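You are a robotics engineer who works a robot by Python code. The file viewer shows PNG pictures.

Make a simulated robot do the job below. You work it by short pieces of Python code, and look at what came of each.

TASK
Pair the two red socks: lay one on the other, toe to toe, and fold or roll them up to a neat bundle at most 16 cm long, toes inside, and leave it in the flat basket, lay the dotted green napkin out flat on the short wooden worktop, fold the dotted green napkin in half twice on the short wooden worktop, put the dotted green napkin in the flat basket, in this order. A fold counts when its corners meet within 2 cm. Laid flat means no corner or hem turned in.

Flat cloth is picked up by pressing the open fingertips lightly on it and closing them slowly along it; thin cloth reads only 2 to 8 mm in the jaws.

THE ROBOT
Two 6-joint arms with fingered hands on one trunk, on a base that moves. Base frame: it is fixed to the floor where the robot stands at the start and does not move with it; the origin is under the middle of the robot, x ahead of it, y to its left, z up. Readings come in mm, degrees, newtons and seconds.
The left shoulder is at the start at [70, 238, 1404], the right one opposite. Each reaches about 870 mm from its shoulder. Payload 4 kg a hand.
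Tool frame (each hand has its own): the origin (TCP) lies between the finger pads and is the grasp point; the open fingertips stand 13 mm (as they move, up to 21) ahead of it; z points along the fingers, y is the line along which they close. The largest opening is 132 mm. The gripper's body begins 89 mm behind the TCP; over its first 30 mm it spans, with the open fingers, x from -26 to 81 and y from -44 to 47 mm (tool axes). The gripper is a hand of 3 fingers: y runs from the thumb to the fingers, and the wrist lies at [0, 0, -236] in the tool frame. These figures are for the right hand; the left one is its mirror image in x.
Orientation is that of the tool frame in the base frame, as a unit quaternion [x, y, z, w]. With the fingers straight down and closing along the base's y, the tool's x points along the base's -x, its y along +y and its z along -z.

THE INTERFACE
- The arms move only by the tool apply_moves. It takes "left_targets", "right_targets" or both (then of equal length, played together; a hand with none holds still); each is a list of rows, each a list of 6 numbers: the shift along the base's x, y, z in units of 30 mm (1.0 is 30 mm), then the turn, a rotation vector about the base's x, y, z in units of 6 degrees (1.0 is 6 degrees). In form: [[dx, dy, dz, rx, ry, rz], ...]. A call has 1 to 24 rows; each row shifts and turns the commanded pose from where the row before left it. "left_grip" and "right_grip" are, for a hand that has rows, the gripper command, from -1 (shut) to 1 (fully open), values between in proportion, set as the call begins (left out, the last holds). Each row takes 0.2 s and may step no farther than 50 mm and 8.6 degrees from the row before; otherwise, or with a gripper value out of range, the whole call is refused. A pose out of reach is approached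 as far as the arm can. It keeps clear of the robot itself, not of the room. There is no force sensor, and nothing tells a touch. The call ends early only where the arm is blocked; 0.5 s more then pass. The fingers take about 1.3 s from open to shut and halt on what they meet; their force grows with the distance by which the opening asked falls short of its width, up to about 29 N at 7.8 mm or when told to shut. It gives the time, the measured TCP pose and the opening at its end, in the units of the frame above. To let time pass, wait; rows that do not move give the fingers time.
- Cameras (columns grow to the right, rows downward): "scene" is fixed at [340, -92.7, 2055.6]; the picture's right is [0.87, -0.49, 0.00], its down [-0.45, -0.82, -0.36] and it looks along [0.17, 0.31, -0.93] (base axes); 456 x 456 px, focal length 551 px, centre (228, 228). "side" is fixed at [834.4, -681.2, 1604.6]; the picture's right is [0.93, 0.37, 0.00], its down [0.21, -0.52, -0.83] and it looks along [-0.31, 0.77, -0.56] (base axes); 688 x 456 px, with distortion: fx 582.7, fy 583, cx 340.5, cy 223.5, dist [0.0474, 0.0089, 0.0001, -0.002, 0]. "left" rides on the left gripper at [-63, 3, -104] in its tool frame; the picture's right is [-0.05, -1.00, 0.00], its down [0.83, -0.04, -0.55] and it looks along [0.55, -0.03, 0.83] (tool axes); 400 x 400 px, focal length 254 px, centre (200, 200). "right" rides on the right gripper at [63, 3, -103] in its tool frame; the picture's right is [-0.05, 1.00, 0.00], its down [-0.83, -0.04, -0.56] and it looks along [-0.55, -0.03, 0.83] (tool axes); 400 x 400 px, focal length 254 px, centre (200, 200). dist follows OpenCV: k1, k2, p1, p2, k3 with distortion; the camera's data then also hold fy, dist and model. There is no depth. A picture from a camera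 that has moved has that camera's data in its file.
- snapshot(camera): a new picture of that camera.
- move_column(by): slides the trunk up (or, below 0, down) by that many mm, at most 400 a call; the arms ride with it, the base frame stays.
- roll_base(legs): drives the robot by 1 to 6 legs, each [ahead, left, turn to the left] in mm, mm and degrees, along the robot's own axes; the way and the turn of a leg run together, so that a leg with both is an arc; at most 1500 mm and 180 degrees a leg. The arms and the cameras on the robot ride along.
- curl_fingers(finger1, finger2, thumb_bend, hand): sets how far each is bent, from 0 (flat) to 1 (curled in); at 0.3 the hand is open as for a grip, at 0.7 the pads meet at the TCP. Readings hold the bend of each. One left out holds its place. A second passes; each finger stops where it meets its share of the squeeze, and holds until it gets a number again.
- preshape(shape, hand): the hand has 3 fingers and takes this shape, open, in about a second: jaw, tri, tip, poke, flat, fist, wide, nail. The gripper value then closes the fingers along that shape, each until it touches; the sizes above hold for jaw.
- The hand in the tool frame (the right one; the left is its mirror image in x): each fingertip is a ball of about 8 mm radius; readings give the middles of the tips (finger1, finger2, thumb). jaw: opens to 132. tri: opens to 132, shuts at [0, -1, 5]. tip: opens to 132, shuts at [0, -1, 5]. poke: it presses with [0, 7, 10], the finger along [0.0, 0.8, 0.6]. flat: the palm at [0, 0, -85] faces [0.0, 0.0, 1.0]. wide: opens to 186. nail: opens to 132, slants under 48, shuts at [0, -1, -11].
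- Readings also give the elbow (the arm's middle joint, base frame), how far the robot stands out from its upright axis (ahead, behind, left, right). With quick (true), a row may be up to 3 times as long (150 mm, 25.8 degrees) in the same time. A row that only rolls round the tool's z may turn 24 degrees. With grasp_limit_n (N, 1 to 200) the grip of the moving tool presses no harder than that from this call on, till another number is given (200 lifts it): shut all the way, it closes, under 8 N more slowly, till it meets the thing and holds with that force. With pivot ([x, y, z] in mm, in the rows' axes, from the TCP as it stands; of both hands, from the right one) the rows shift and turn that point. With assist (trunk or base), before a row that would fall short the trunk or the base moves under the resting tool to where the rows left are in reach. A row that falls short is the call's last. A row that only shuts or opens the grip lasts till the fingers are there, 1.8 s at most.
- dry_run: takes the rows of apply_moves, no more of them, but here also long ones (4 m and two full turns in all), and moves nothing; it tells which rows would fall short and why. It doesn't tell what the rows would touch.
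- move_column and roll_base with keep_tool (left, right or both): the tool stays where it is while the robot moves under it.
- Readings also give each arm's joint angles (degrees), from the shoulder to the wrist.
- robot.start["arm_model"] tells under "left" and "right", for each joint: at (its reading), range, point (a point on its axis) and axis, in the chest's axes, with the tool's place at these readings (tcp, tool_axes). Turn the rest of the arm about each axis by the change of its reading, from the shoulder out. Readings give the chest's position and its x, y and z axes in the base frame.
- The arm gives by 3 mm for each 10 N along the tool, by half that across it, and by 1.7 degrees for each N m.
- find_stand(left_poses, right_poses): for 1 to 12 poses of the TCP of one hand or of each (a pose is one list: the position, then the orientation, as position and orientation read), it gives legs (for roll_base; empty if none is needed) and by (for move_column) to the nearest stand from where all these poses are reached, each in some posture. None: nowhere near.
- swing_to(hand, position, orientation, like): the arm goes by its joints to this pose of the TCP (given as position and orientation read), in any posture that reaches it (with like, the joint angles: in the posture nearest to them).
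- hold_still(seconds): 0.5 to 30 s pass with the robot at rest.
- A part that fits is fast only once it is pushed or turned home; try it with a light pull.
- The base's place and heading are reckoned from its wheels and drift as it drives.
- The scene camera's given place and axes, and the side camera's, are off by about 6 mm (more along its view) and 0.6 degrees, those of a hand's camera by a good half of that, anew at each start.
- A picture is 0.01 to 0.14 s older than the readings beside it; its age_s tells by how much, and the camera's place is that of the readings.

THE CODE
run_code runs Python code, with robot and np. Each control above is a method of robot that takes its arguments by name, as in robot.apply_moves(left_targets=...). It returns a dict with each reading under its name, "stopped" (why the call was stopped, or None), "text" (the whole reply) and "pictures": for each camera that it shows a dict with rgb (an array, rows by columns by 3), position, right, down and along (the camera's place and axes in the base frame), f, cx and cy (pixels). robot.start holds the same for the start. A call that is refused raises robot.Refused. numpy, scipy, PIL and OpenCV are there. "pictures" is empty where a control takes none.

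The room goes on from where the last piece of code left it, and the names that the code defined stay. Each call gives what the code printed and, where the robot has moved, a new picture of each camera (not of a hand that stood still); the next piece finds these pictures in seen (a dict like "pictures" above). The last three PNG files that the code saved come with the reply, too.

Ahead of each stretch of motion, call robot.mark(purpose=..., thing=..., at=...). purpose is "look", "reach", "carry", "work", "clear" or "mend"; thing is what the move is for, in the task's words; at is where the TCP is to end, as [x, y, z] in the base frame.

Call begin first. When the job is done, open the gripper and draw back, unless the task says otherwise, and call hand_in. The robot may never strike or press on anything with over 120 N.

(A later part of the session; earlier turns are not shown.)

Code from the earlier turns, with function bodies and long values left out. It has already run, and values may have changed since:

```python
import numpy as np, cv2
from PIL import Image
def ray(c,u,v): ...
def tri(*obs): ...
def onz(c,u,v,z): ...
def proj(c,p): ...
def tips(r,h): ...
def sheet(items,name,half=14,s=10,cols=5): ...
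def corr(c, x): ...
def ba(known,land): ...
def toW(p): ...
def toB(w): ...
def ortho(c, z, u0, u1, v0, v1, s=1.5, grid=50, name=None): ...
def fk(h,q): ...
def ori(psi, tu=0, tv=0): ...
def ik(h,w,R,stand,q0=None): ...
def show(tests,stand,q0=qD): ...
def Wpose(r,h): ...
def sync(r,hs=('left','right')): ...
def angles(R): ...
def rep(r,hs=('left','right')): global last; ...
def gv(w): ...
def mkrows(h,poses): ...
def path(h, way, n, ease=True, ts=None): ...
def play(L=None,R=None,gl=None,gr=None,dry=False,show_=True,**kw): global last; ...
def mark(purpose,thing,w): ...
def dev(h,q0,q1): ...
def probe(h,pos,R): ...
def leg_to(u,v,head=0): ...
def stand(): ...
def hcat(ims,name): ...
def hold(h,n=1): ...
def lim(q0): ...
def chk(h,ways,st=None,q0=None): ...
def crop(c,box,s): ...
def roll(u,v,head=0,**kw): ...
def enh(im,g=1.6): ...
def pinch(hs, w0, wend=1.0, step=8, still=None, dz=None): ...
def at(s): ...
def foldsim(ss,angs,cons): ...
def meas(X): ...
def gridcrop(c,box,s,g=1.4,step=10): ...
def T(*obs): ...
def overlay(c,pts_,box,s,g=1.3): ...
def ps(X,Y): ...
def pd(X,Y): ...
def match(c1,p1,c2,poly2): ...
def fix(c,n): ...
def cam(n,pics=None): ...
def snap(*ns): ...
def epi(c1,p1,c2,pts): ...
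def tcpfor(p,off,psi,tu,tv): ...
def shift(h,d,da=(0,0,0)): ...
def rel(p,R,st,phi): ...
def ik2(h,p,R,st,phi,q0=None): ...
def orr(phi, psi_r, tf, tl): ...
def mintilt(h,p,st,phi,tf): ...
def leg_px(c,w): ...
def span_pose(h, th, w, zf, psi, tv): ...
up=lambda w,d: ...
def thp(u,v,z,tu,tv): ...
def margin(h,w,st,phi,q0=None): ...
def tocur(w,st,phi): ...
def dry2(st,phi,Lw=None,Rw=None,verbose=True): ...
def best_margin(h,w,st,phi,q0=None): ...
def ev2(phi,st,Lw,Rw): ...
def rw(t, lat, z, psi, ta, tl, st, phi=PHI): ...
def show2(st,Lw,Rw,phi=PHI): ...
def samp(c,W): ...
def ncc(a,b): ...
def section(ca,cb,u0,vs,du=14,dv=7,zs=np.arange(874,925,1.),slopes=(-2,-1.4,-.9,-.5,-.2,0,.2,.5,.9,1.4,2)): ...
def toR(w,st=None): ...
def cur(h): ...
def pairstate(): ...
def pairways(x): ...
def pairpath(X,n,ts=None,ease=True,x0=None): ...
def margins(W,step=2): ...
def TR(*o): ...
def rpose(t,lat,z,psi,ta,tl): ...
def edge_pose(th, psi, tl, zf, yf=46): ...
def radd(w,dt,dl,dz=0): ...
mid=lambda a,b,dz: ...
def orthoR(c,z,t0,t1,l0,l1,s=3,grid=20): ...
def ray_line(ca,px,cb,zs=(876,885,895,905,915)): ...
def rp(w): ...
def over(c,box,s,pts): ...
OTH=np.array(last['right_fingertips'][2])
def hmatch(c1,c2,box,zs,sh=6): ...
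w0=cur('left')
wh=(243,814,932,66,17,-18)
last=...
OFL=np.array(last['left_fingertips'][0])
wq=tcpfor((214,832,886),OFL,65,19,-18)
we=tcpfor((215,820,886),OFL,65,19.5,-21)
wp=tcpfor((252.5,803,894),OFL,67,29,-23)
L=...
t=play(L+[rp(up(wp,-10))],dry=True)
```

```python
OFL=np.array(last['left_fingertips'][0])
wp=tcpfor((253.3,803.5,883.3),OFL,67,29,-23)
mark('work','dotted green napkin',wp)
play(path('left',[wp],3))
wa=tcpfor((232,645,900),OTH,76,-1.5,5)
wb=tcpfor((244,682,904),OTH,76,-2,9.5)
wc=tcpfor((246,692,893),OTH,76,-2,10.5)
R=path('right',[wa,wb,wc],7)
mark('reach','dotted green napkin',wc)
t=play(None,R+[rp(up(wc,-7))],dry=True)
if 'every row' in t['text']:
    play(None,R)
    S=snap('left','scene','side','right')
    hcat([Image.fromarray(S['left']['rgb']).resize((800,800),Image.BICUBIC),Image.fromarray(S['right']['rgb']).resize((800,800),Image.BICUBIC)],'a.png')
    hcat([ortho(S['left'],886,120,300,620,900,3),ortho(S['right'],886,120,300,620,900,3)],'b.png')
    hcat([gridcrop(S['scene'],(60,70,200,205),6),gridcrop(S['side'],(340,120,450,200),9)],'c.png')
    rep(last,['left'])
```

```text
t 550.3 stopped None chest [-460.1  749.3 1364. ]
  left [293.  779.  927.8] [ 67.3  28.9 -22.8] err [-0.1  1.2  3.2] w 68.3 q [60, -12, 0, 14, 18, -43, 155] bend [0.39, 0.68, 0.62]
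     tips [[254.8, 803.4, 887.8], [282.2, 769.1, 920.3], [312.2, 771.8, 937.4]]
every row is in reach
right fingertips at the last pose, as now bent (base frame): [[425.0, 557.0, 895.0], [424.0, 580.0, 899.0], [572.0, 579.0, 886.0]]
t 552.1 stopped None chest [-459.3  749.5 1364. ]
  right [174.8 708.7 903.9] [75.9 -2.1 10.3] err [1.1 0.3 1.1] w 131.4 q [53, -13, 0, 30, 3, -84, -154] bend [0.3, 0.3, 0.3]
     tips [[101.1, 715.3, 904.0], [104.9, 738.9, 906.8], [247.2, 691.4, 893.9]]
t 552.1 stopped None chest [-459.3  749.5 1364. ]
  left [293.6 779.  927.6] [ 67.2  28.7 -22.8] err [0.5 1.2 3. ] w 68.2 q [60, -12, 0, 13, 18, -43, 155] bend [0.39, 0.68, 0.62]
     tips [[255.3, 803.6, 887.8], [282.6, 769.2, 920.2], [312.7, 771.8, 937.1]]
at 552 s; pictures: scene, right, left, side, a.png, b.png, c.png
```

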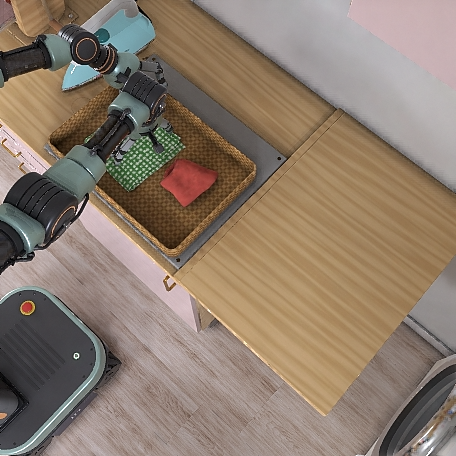

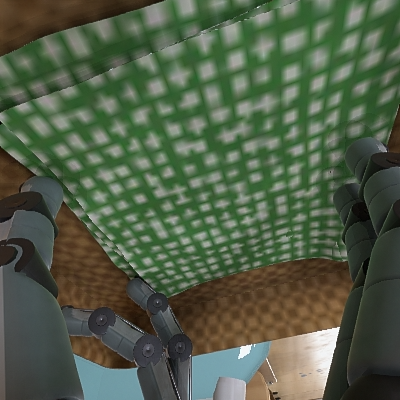

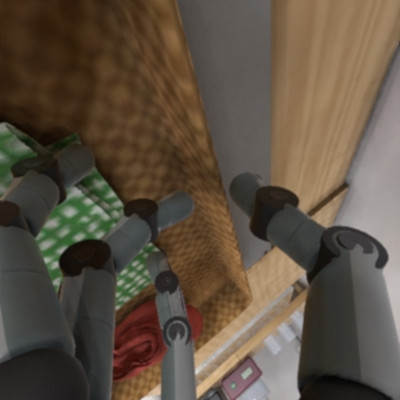

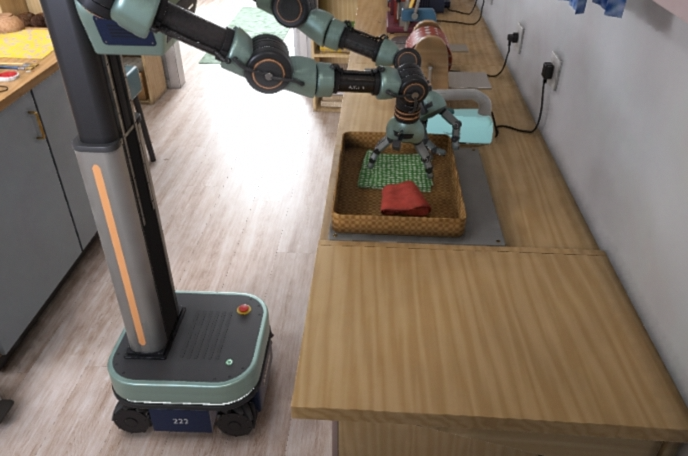

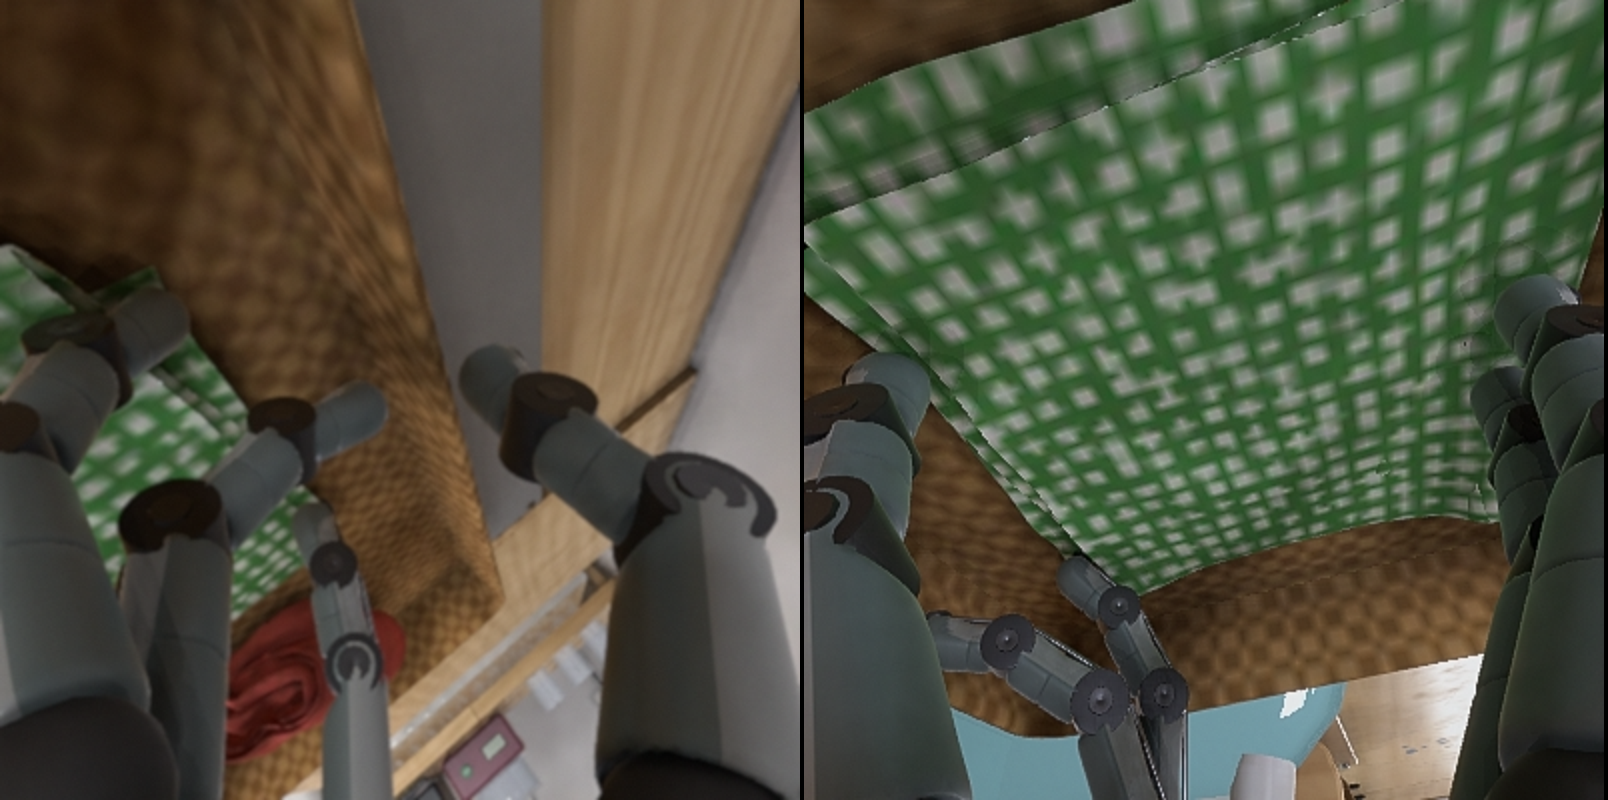

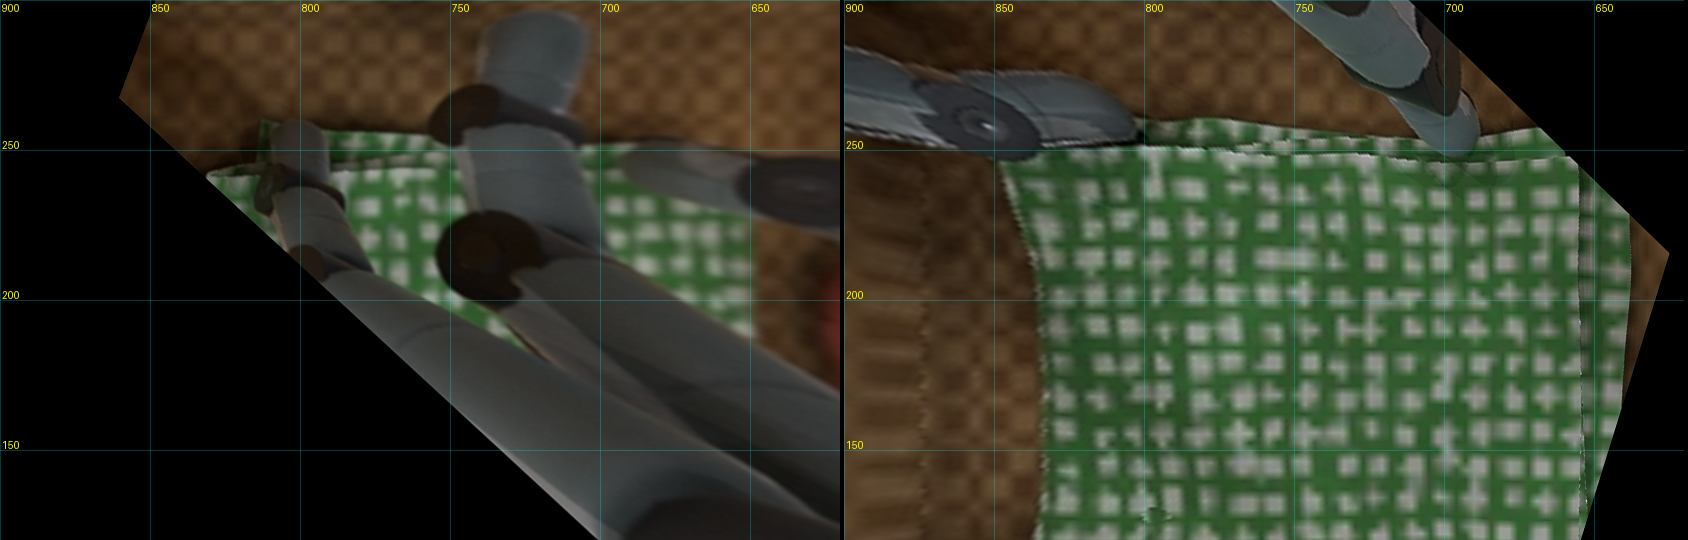

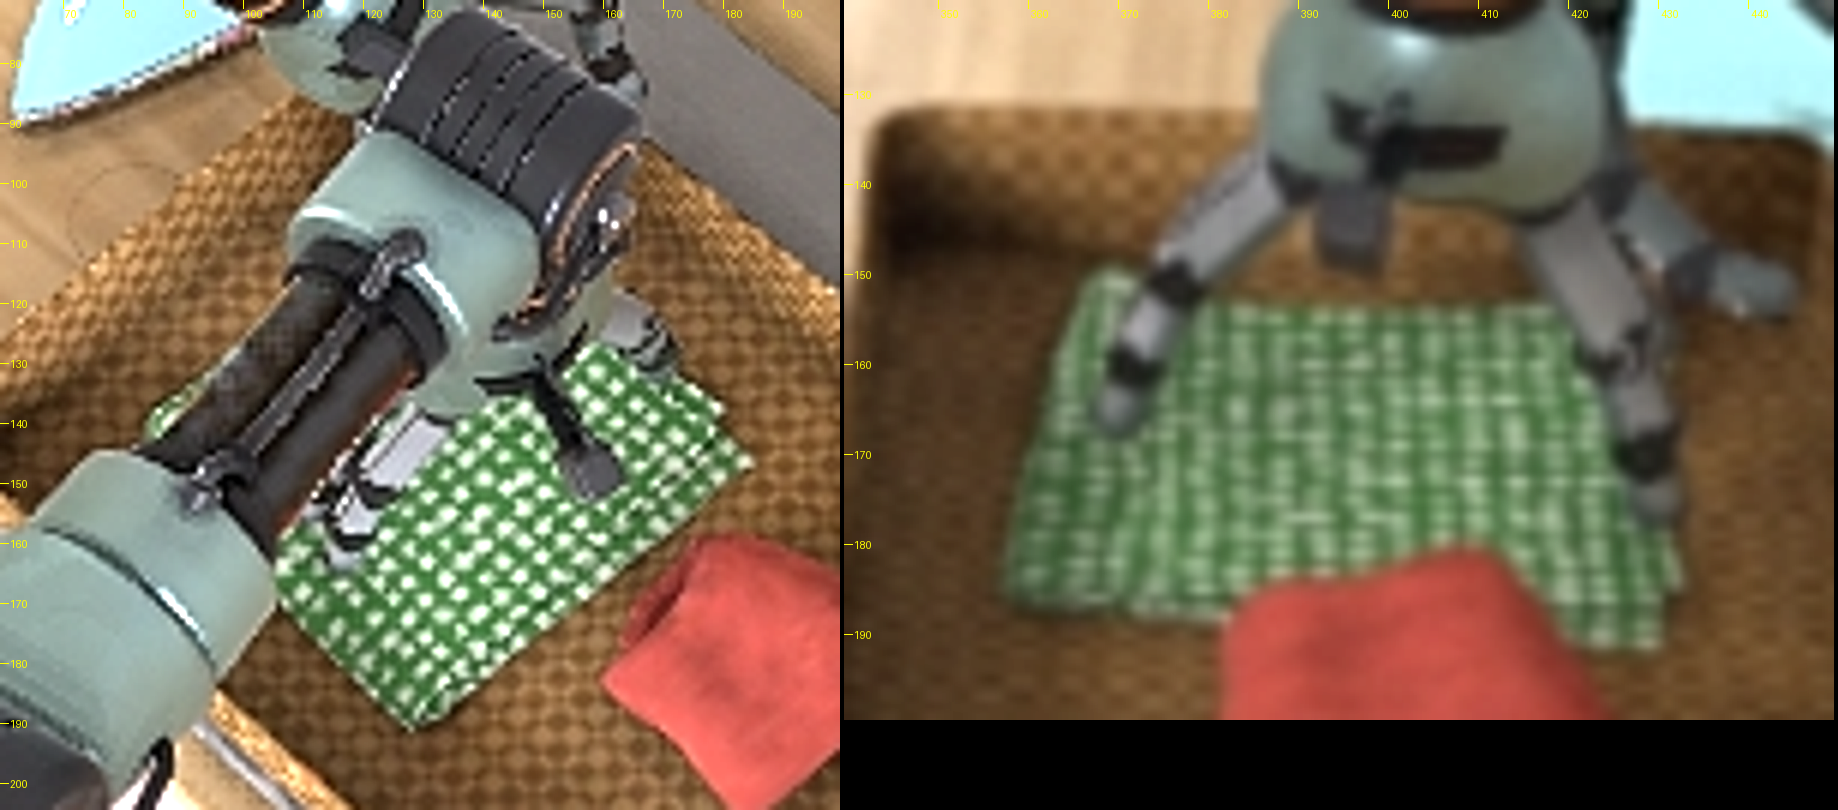

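```python
S0=S
wc=tcpfor((245,692,886),OTH,76,-2,10.5)
wd=tcpfor((245,679,886),OTH,76,-2,9.5)
mark('work','dotted green napkin',wd)
play(None,path('right',[wc],3));print(last['right_fingertips'])
play(None,path('right',[wd],4))
S=snap('left','scene','side','right')
hcat([Image.fromarray(S['left']['rgb']).resize((800,800),Image.BICUBIC),Image.fromarray(S['right']['rgb']).resize((800,800),Image.BICUBIC)],'a.png')
hcat([ortho(S['left'],886,120,300,620,900,3),ortho(S['right'],886,120,300,620,900,3)],'b.png')
hcat([ortho(S0['scene'],884,40,300,600,860,3),ortho(S['scene'],884,40,300,600,860,3)],'c.png')
```

```text
t 552.9 stopped None chest [-459.7  749.6 1364. ]
  right [174.2 708.8 896.6] [76.  -1.9 10.4] err [1.5 0.4 0.8] w 131.4 q [54, -13, 0, 27, 3, -81, -154] bend [0.3, 0.3, 0.3]
     tips [[100.5, 715.3, 896.4], [104.3, 738.9, 899.3], [246.6, 691.6, 886.8]]
[[11.9, 72.9, 3.7], [-12.1, 75.0, 5.0], [0.3, -75.0, 4.2]]
t 554.0 stopped None chest [-460.   749.7 1364. ]
  right [174.9 696.8 897.1] [76.3 -1.8  9.7] err [2.2 1.2 1.6] w 131.6 q [53, -12, 0, 29, 2, -83, -155] bend [0.3, 0.3, 0.29]
     tips [[101.2, 702.9, 896.7], [104.8, 726.6, 899.3], [247.5, 679.9, 887.7]]
at 554 s; pictures: scene, right, side, a.png, b.png, c.png
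```

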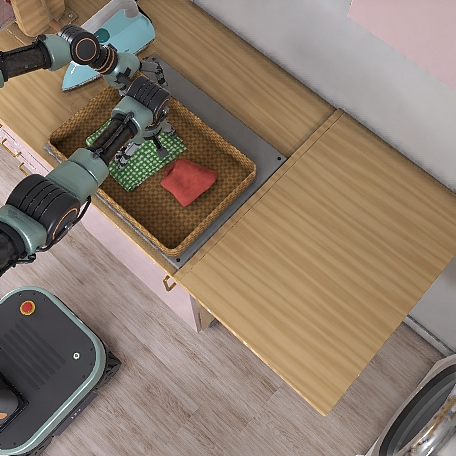

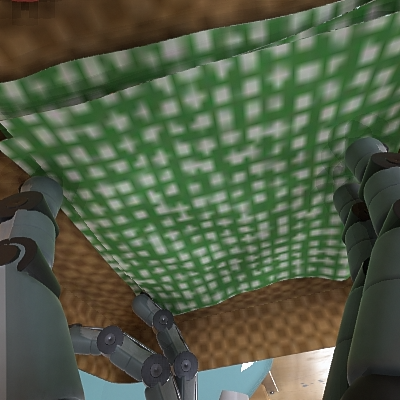

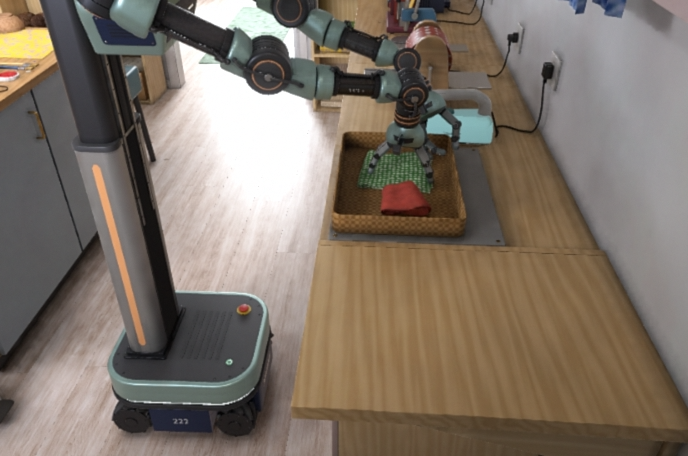

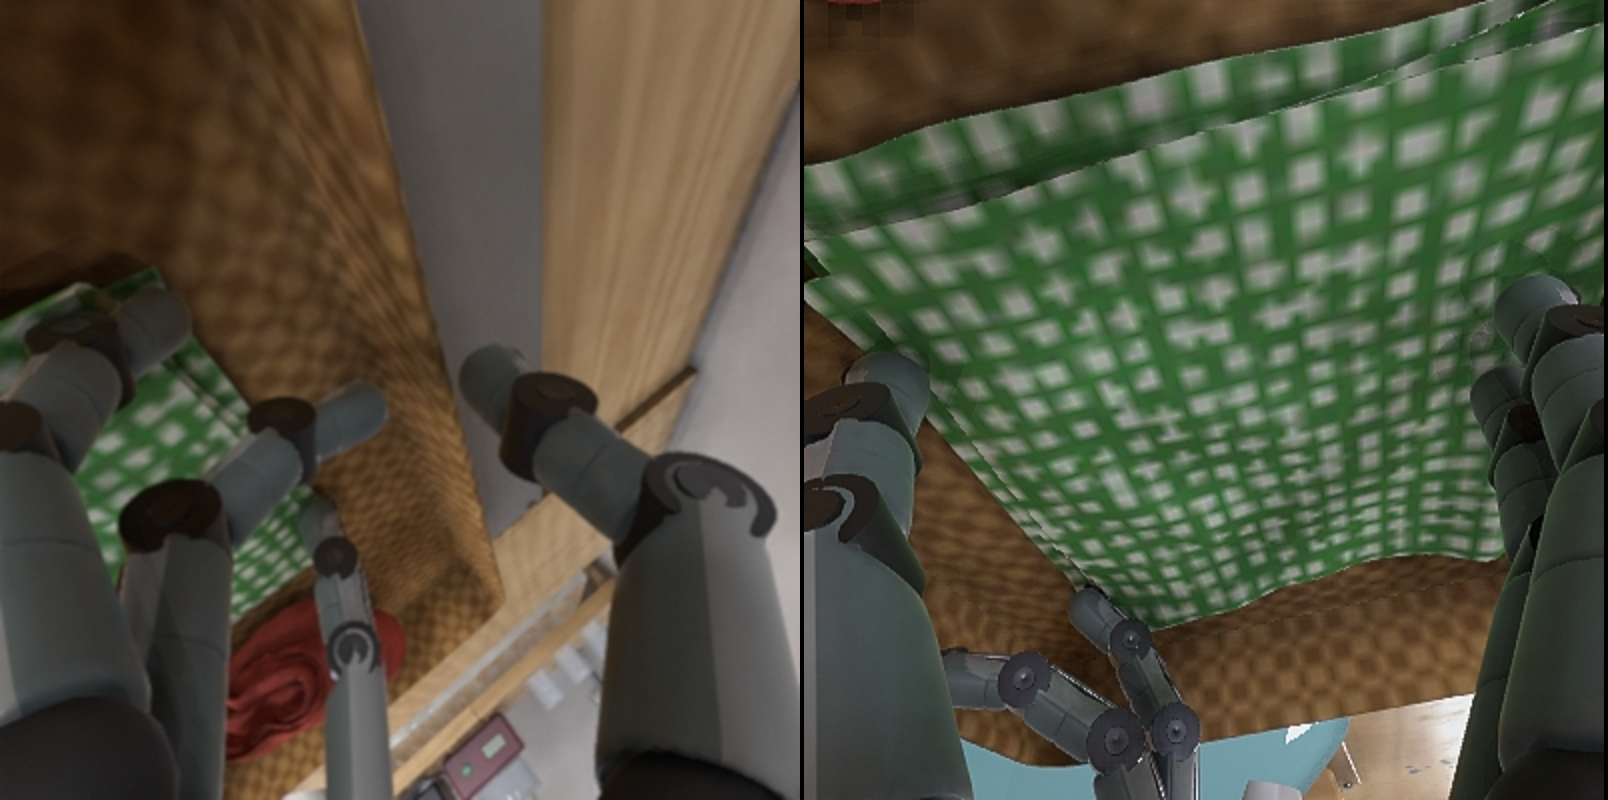

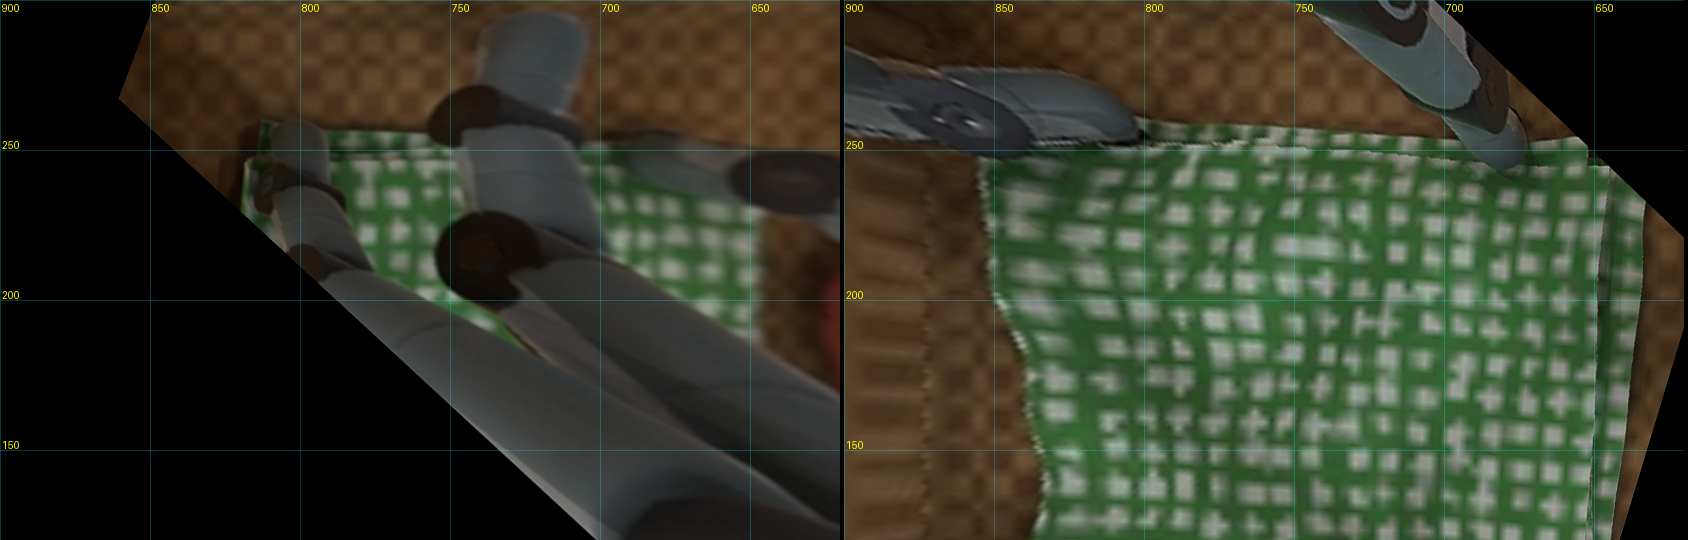

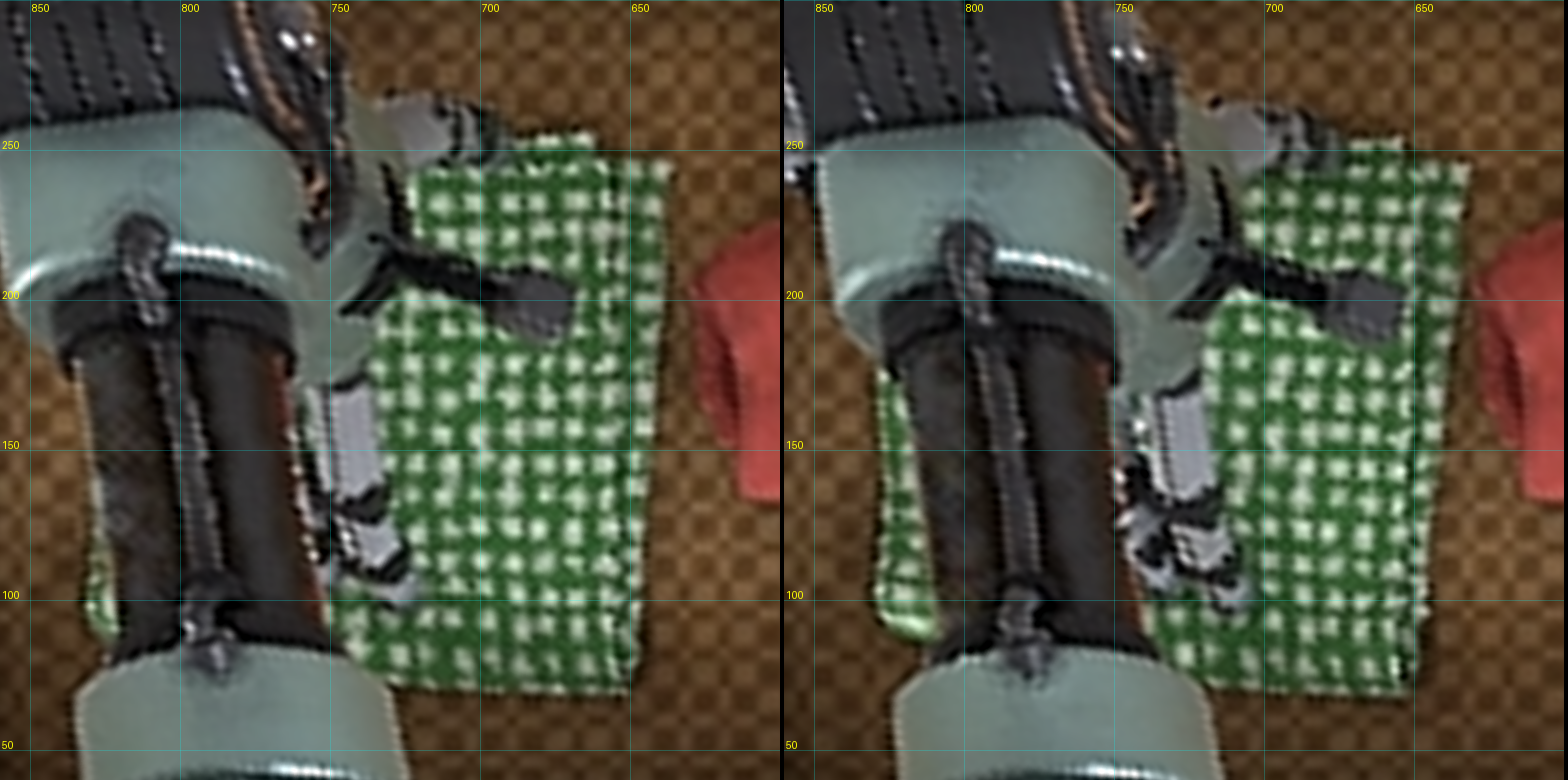

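```python
hcat([gridcrop(S['left'],(0,115,110,215),8),gridcrop(S['right'],(115,260,260,345),6)],'a.png')
hcat([gridcrop(S['right'],(0,60,90,190),6),gridcrop(S['scene'],(160,125,195,155),20),gridcrop(S['side'],(410,170,445,200),18)],'b.png')
hcat([gridcrop(S['side'],(345,135,450,200),12)],'c.png')
```

```text
at 554 s; pictures: a.png, b.png, c.png
```

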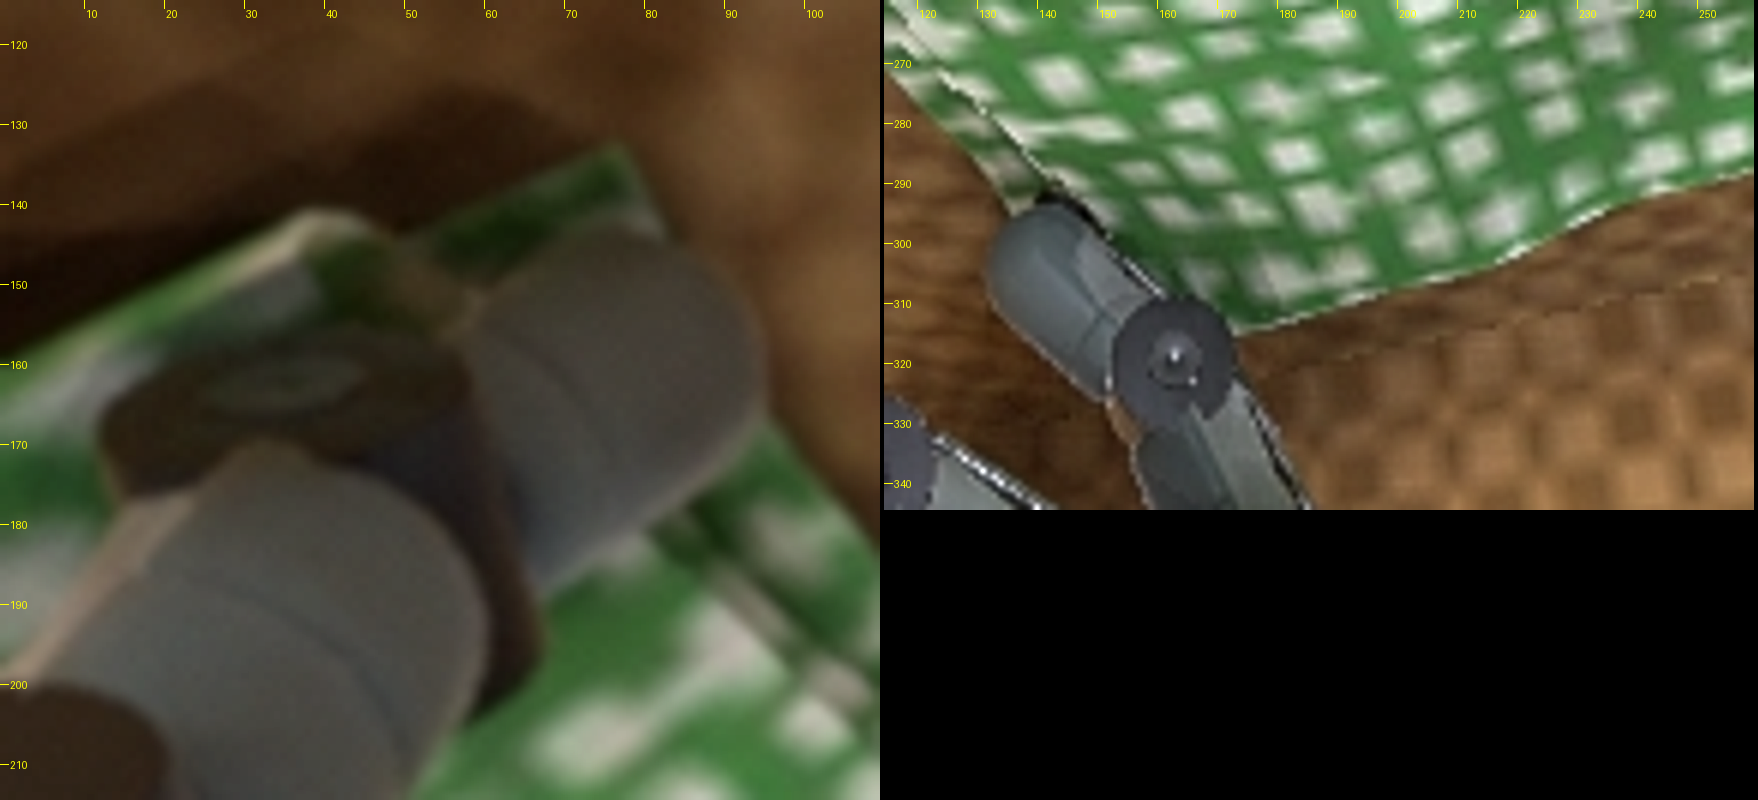

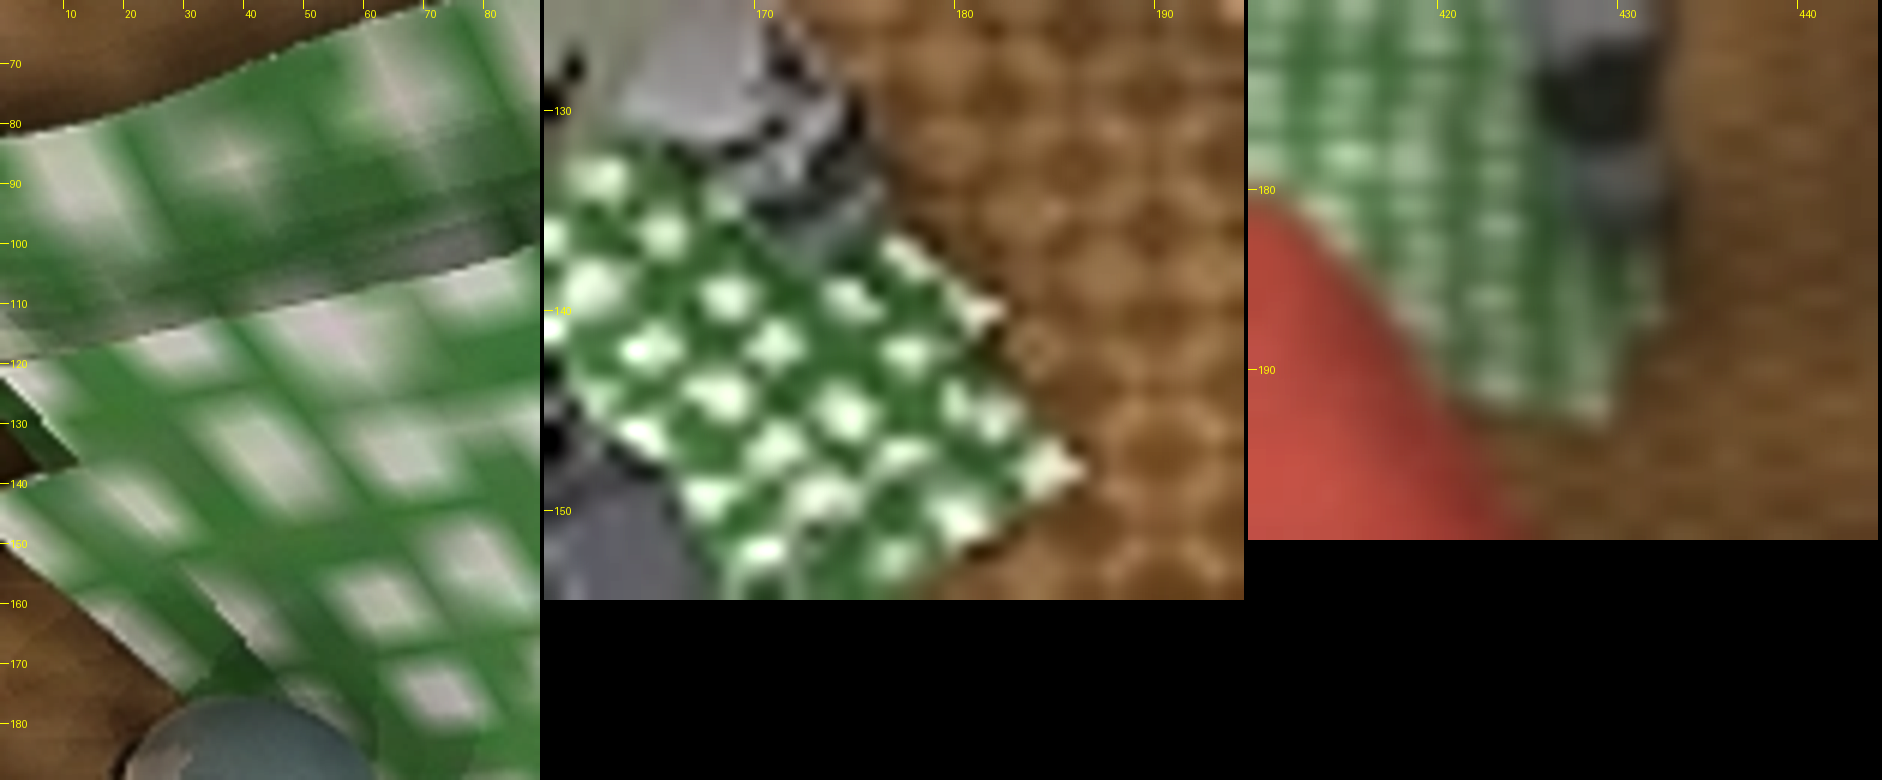

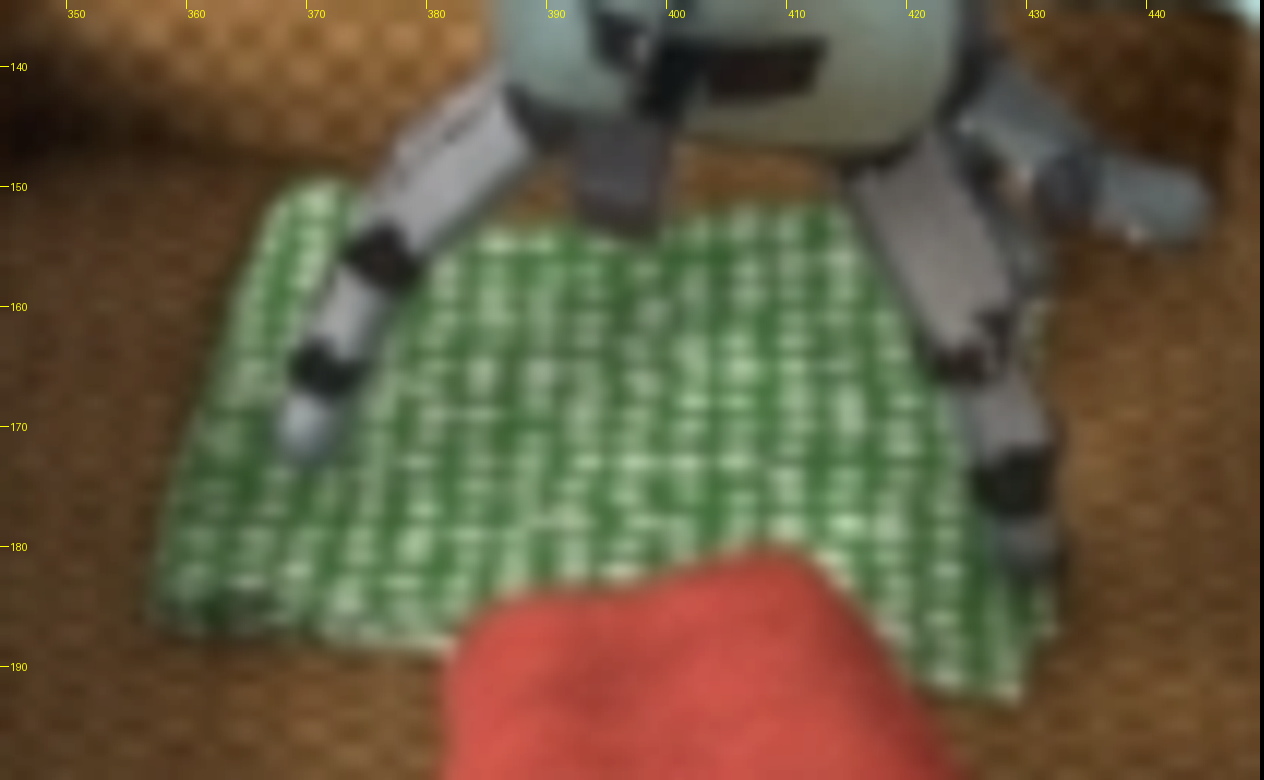

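```python
S0=S
wd=tcpfor((245.5,667,886),OTH,76,-2,8.5)
mark('work','dotted green napkin',wd)
play(None,path('right',[wd],4))
S=snap('left','scene','side','right')
hcat([Image.fromarray(S['left']['rgb']).resize((800,800),Image.BICUBIC),Image.fromarray(S['right']['rgb']).resize((800,800),Image.BICUBIC)],'a.png')
hcat([ortho(S['left'],886,120,300,610,890,3),ortho(S['right'],884,120,300,610,890,3)],'b.png')
hcat([ortho(S0['scene'],884,40,300,600,860,3),ortho(S['scene'],884,40,300,600,860,3)],'c.png')
```

```text
t 555.3 stopped None chest [-460.2  748.4 1364.1]
  right [173.9 684.7 896.3] [76.2 -1.4  8.6] err [0.7 1.  1.1] w 131.6 q [51, -12, 0, 33, 1, -84, -156] bend [0.3, 0.3, 0.3]
     tips [[100.2, 690.8, 895.3], [103.9, 714.6, 897.5], [246.5, 667.5, 887.7]]
at 555 s; pictures: scene, right, side, a.png, b.png, c.png
```

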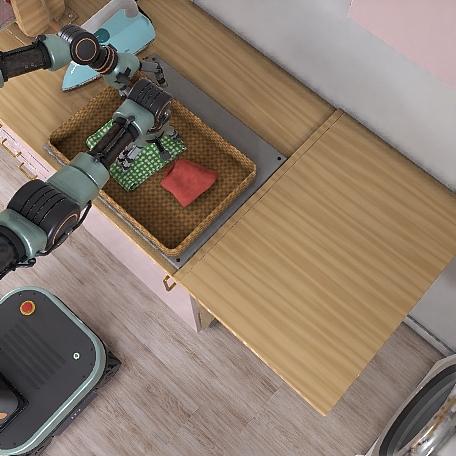

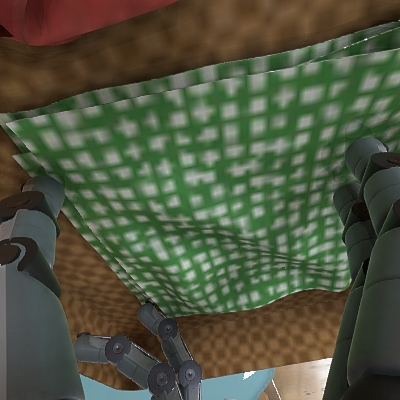

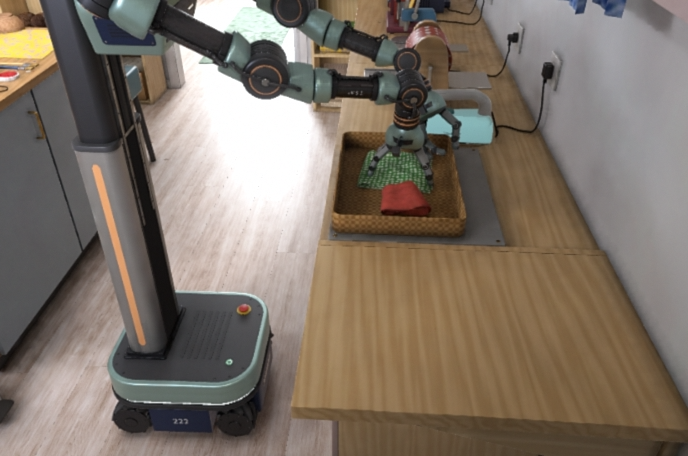

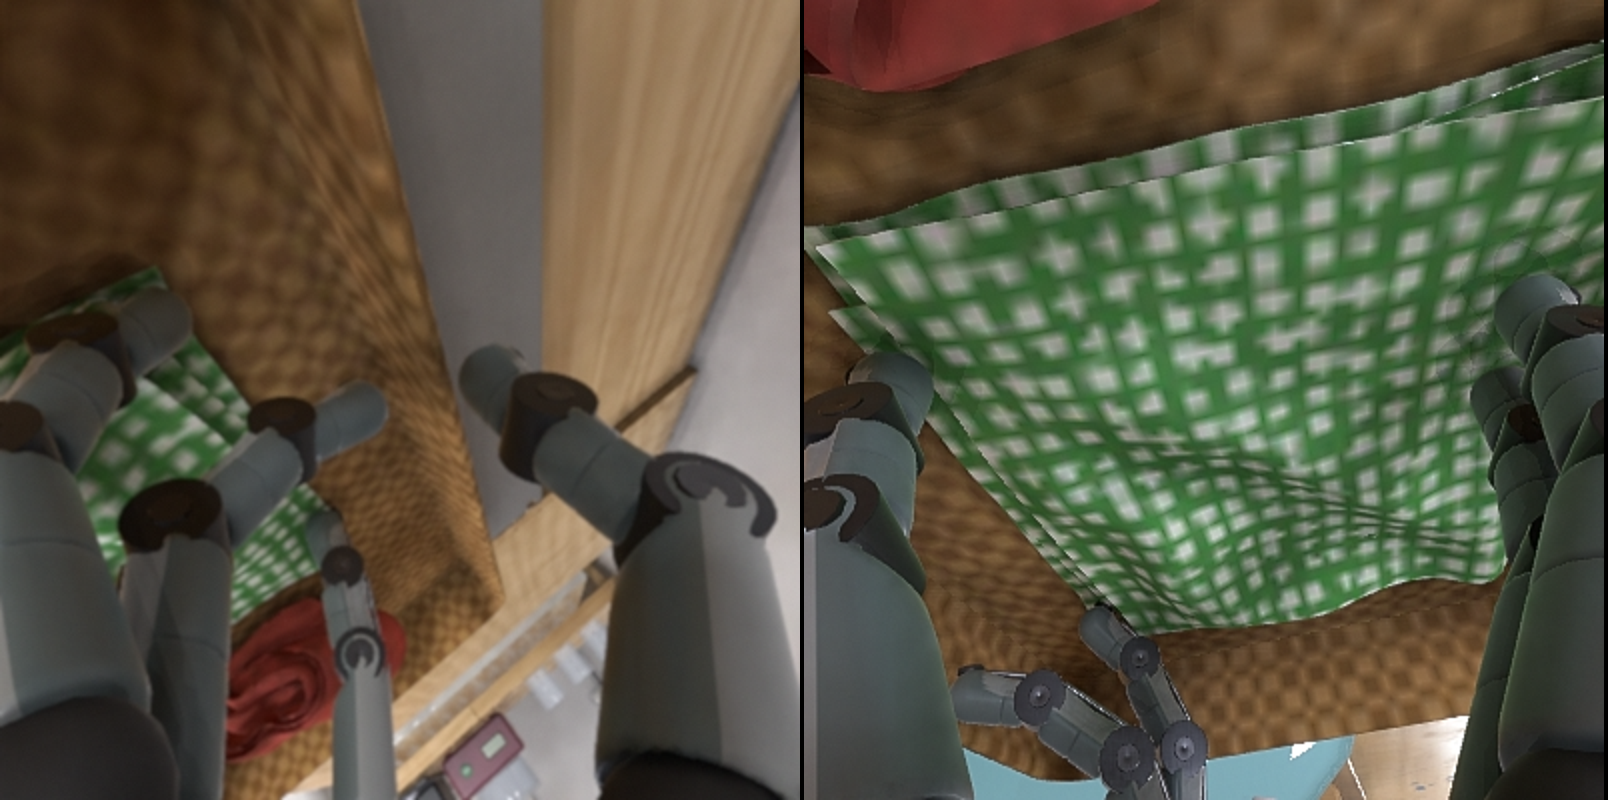

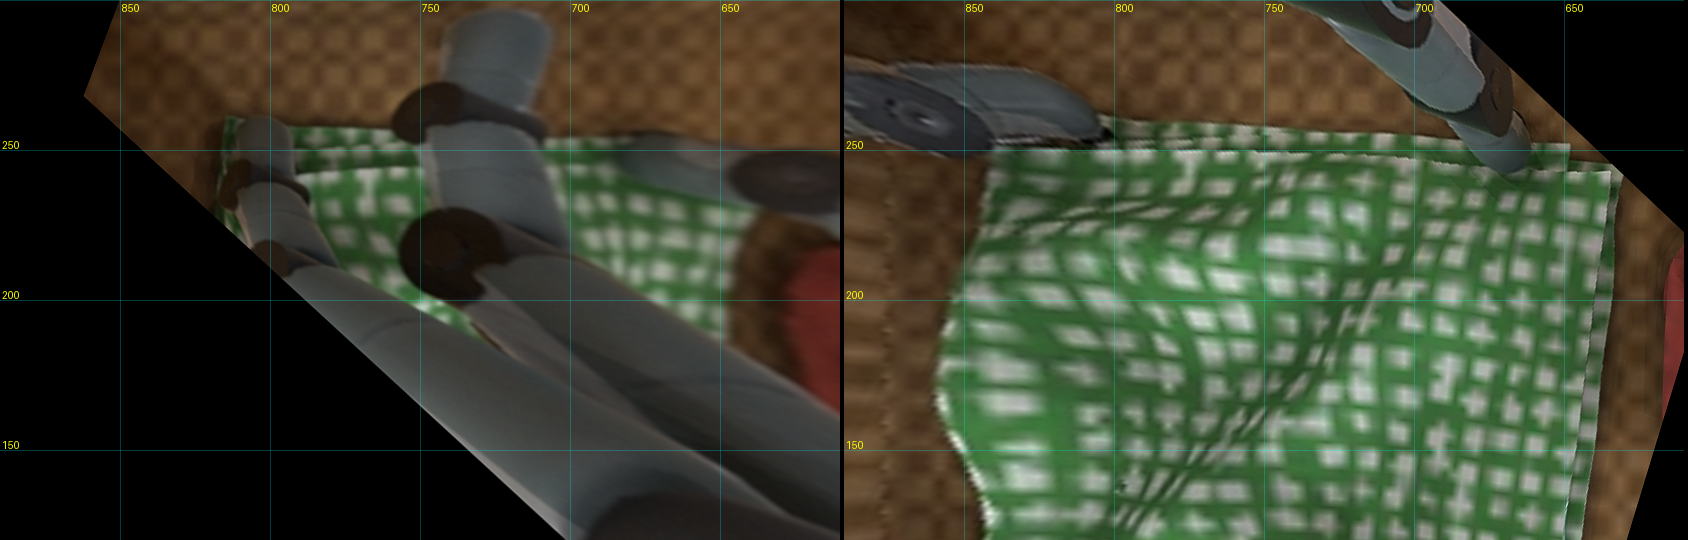

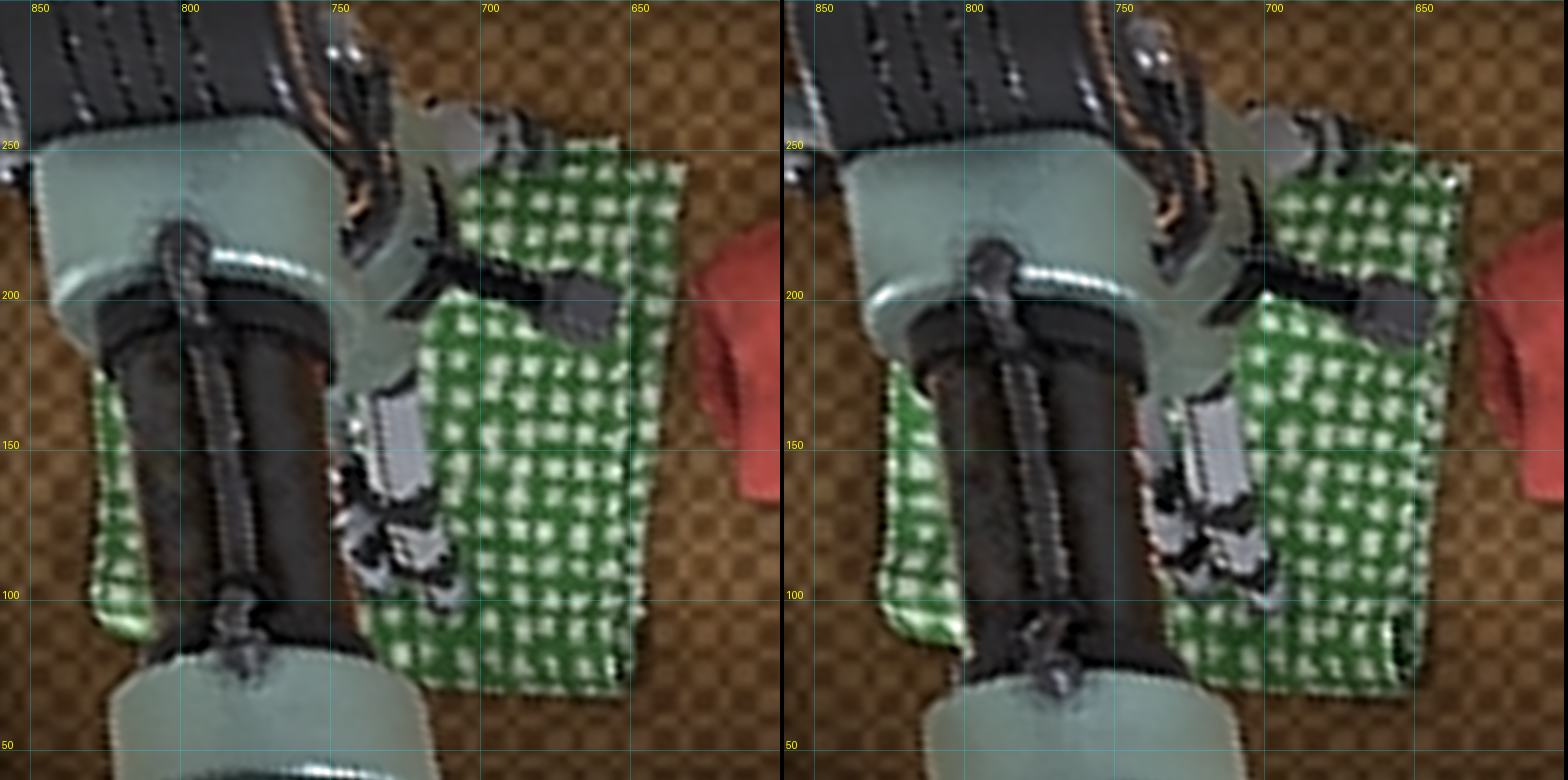

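```python
S0=S
wd=tcpfor((249,665,894),OTH,76,-1.5,8.5)
mark('reach','dotted green napkin',wd)
play(None,path('right',[tcpfor((246,667,892),OTH,76,-2,8.5),wd],3))
S=snap('left','scene','side','right')
hcat([Image.fromarray(S['left']['rgb']).resize((800,800),Image.BICUBIC),Image.fromarray(S['right']['rgb']).resize((800,800),Image.BICUBIC)],'a.png')
hcat([ortho(S['left'],884,200,300,610,760,5,grid=10),ortho(S['right'],884,200,300,610,760,5,grid=10)],'b.png')
hcat([ortho(S0['scene'],884,40,300,600,860,3),ortho(S['scene'],884,40,300,600,860,3)],'c.png')
```

```text
t 556.4 stopped None chest [-458.1  747.8 1365.4]
  right [177.1 681.4 902. ] [76.1 -1.2  8.5] err [ 0.5 -0.3 -0.6] w 131.6 q [51, -12, 0, 35, 1, -86, -156] bend [0.3, 0.3, 0.3]
     tips [[103.5, 687.8, 900.8], [107.2, 711.6, 903.0], [249.7, 664.0, 893.6]]
at 556 s; pictures: scene, right, side, a.png, b.png, c.png
```

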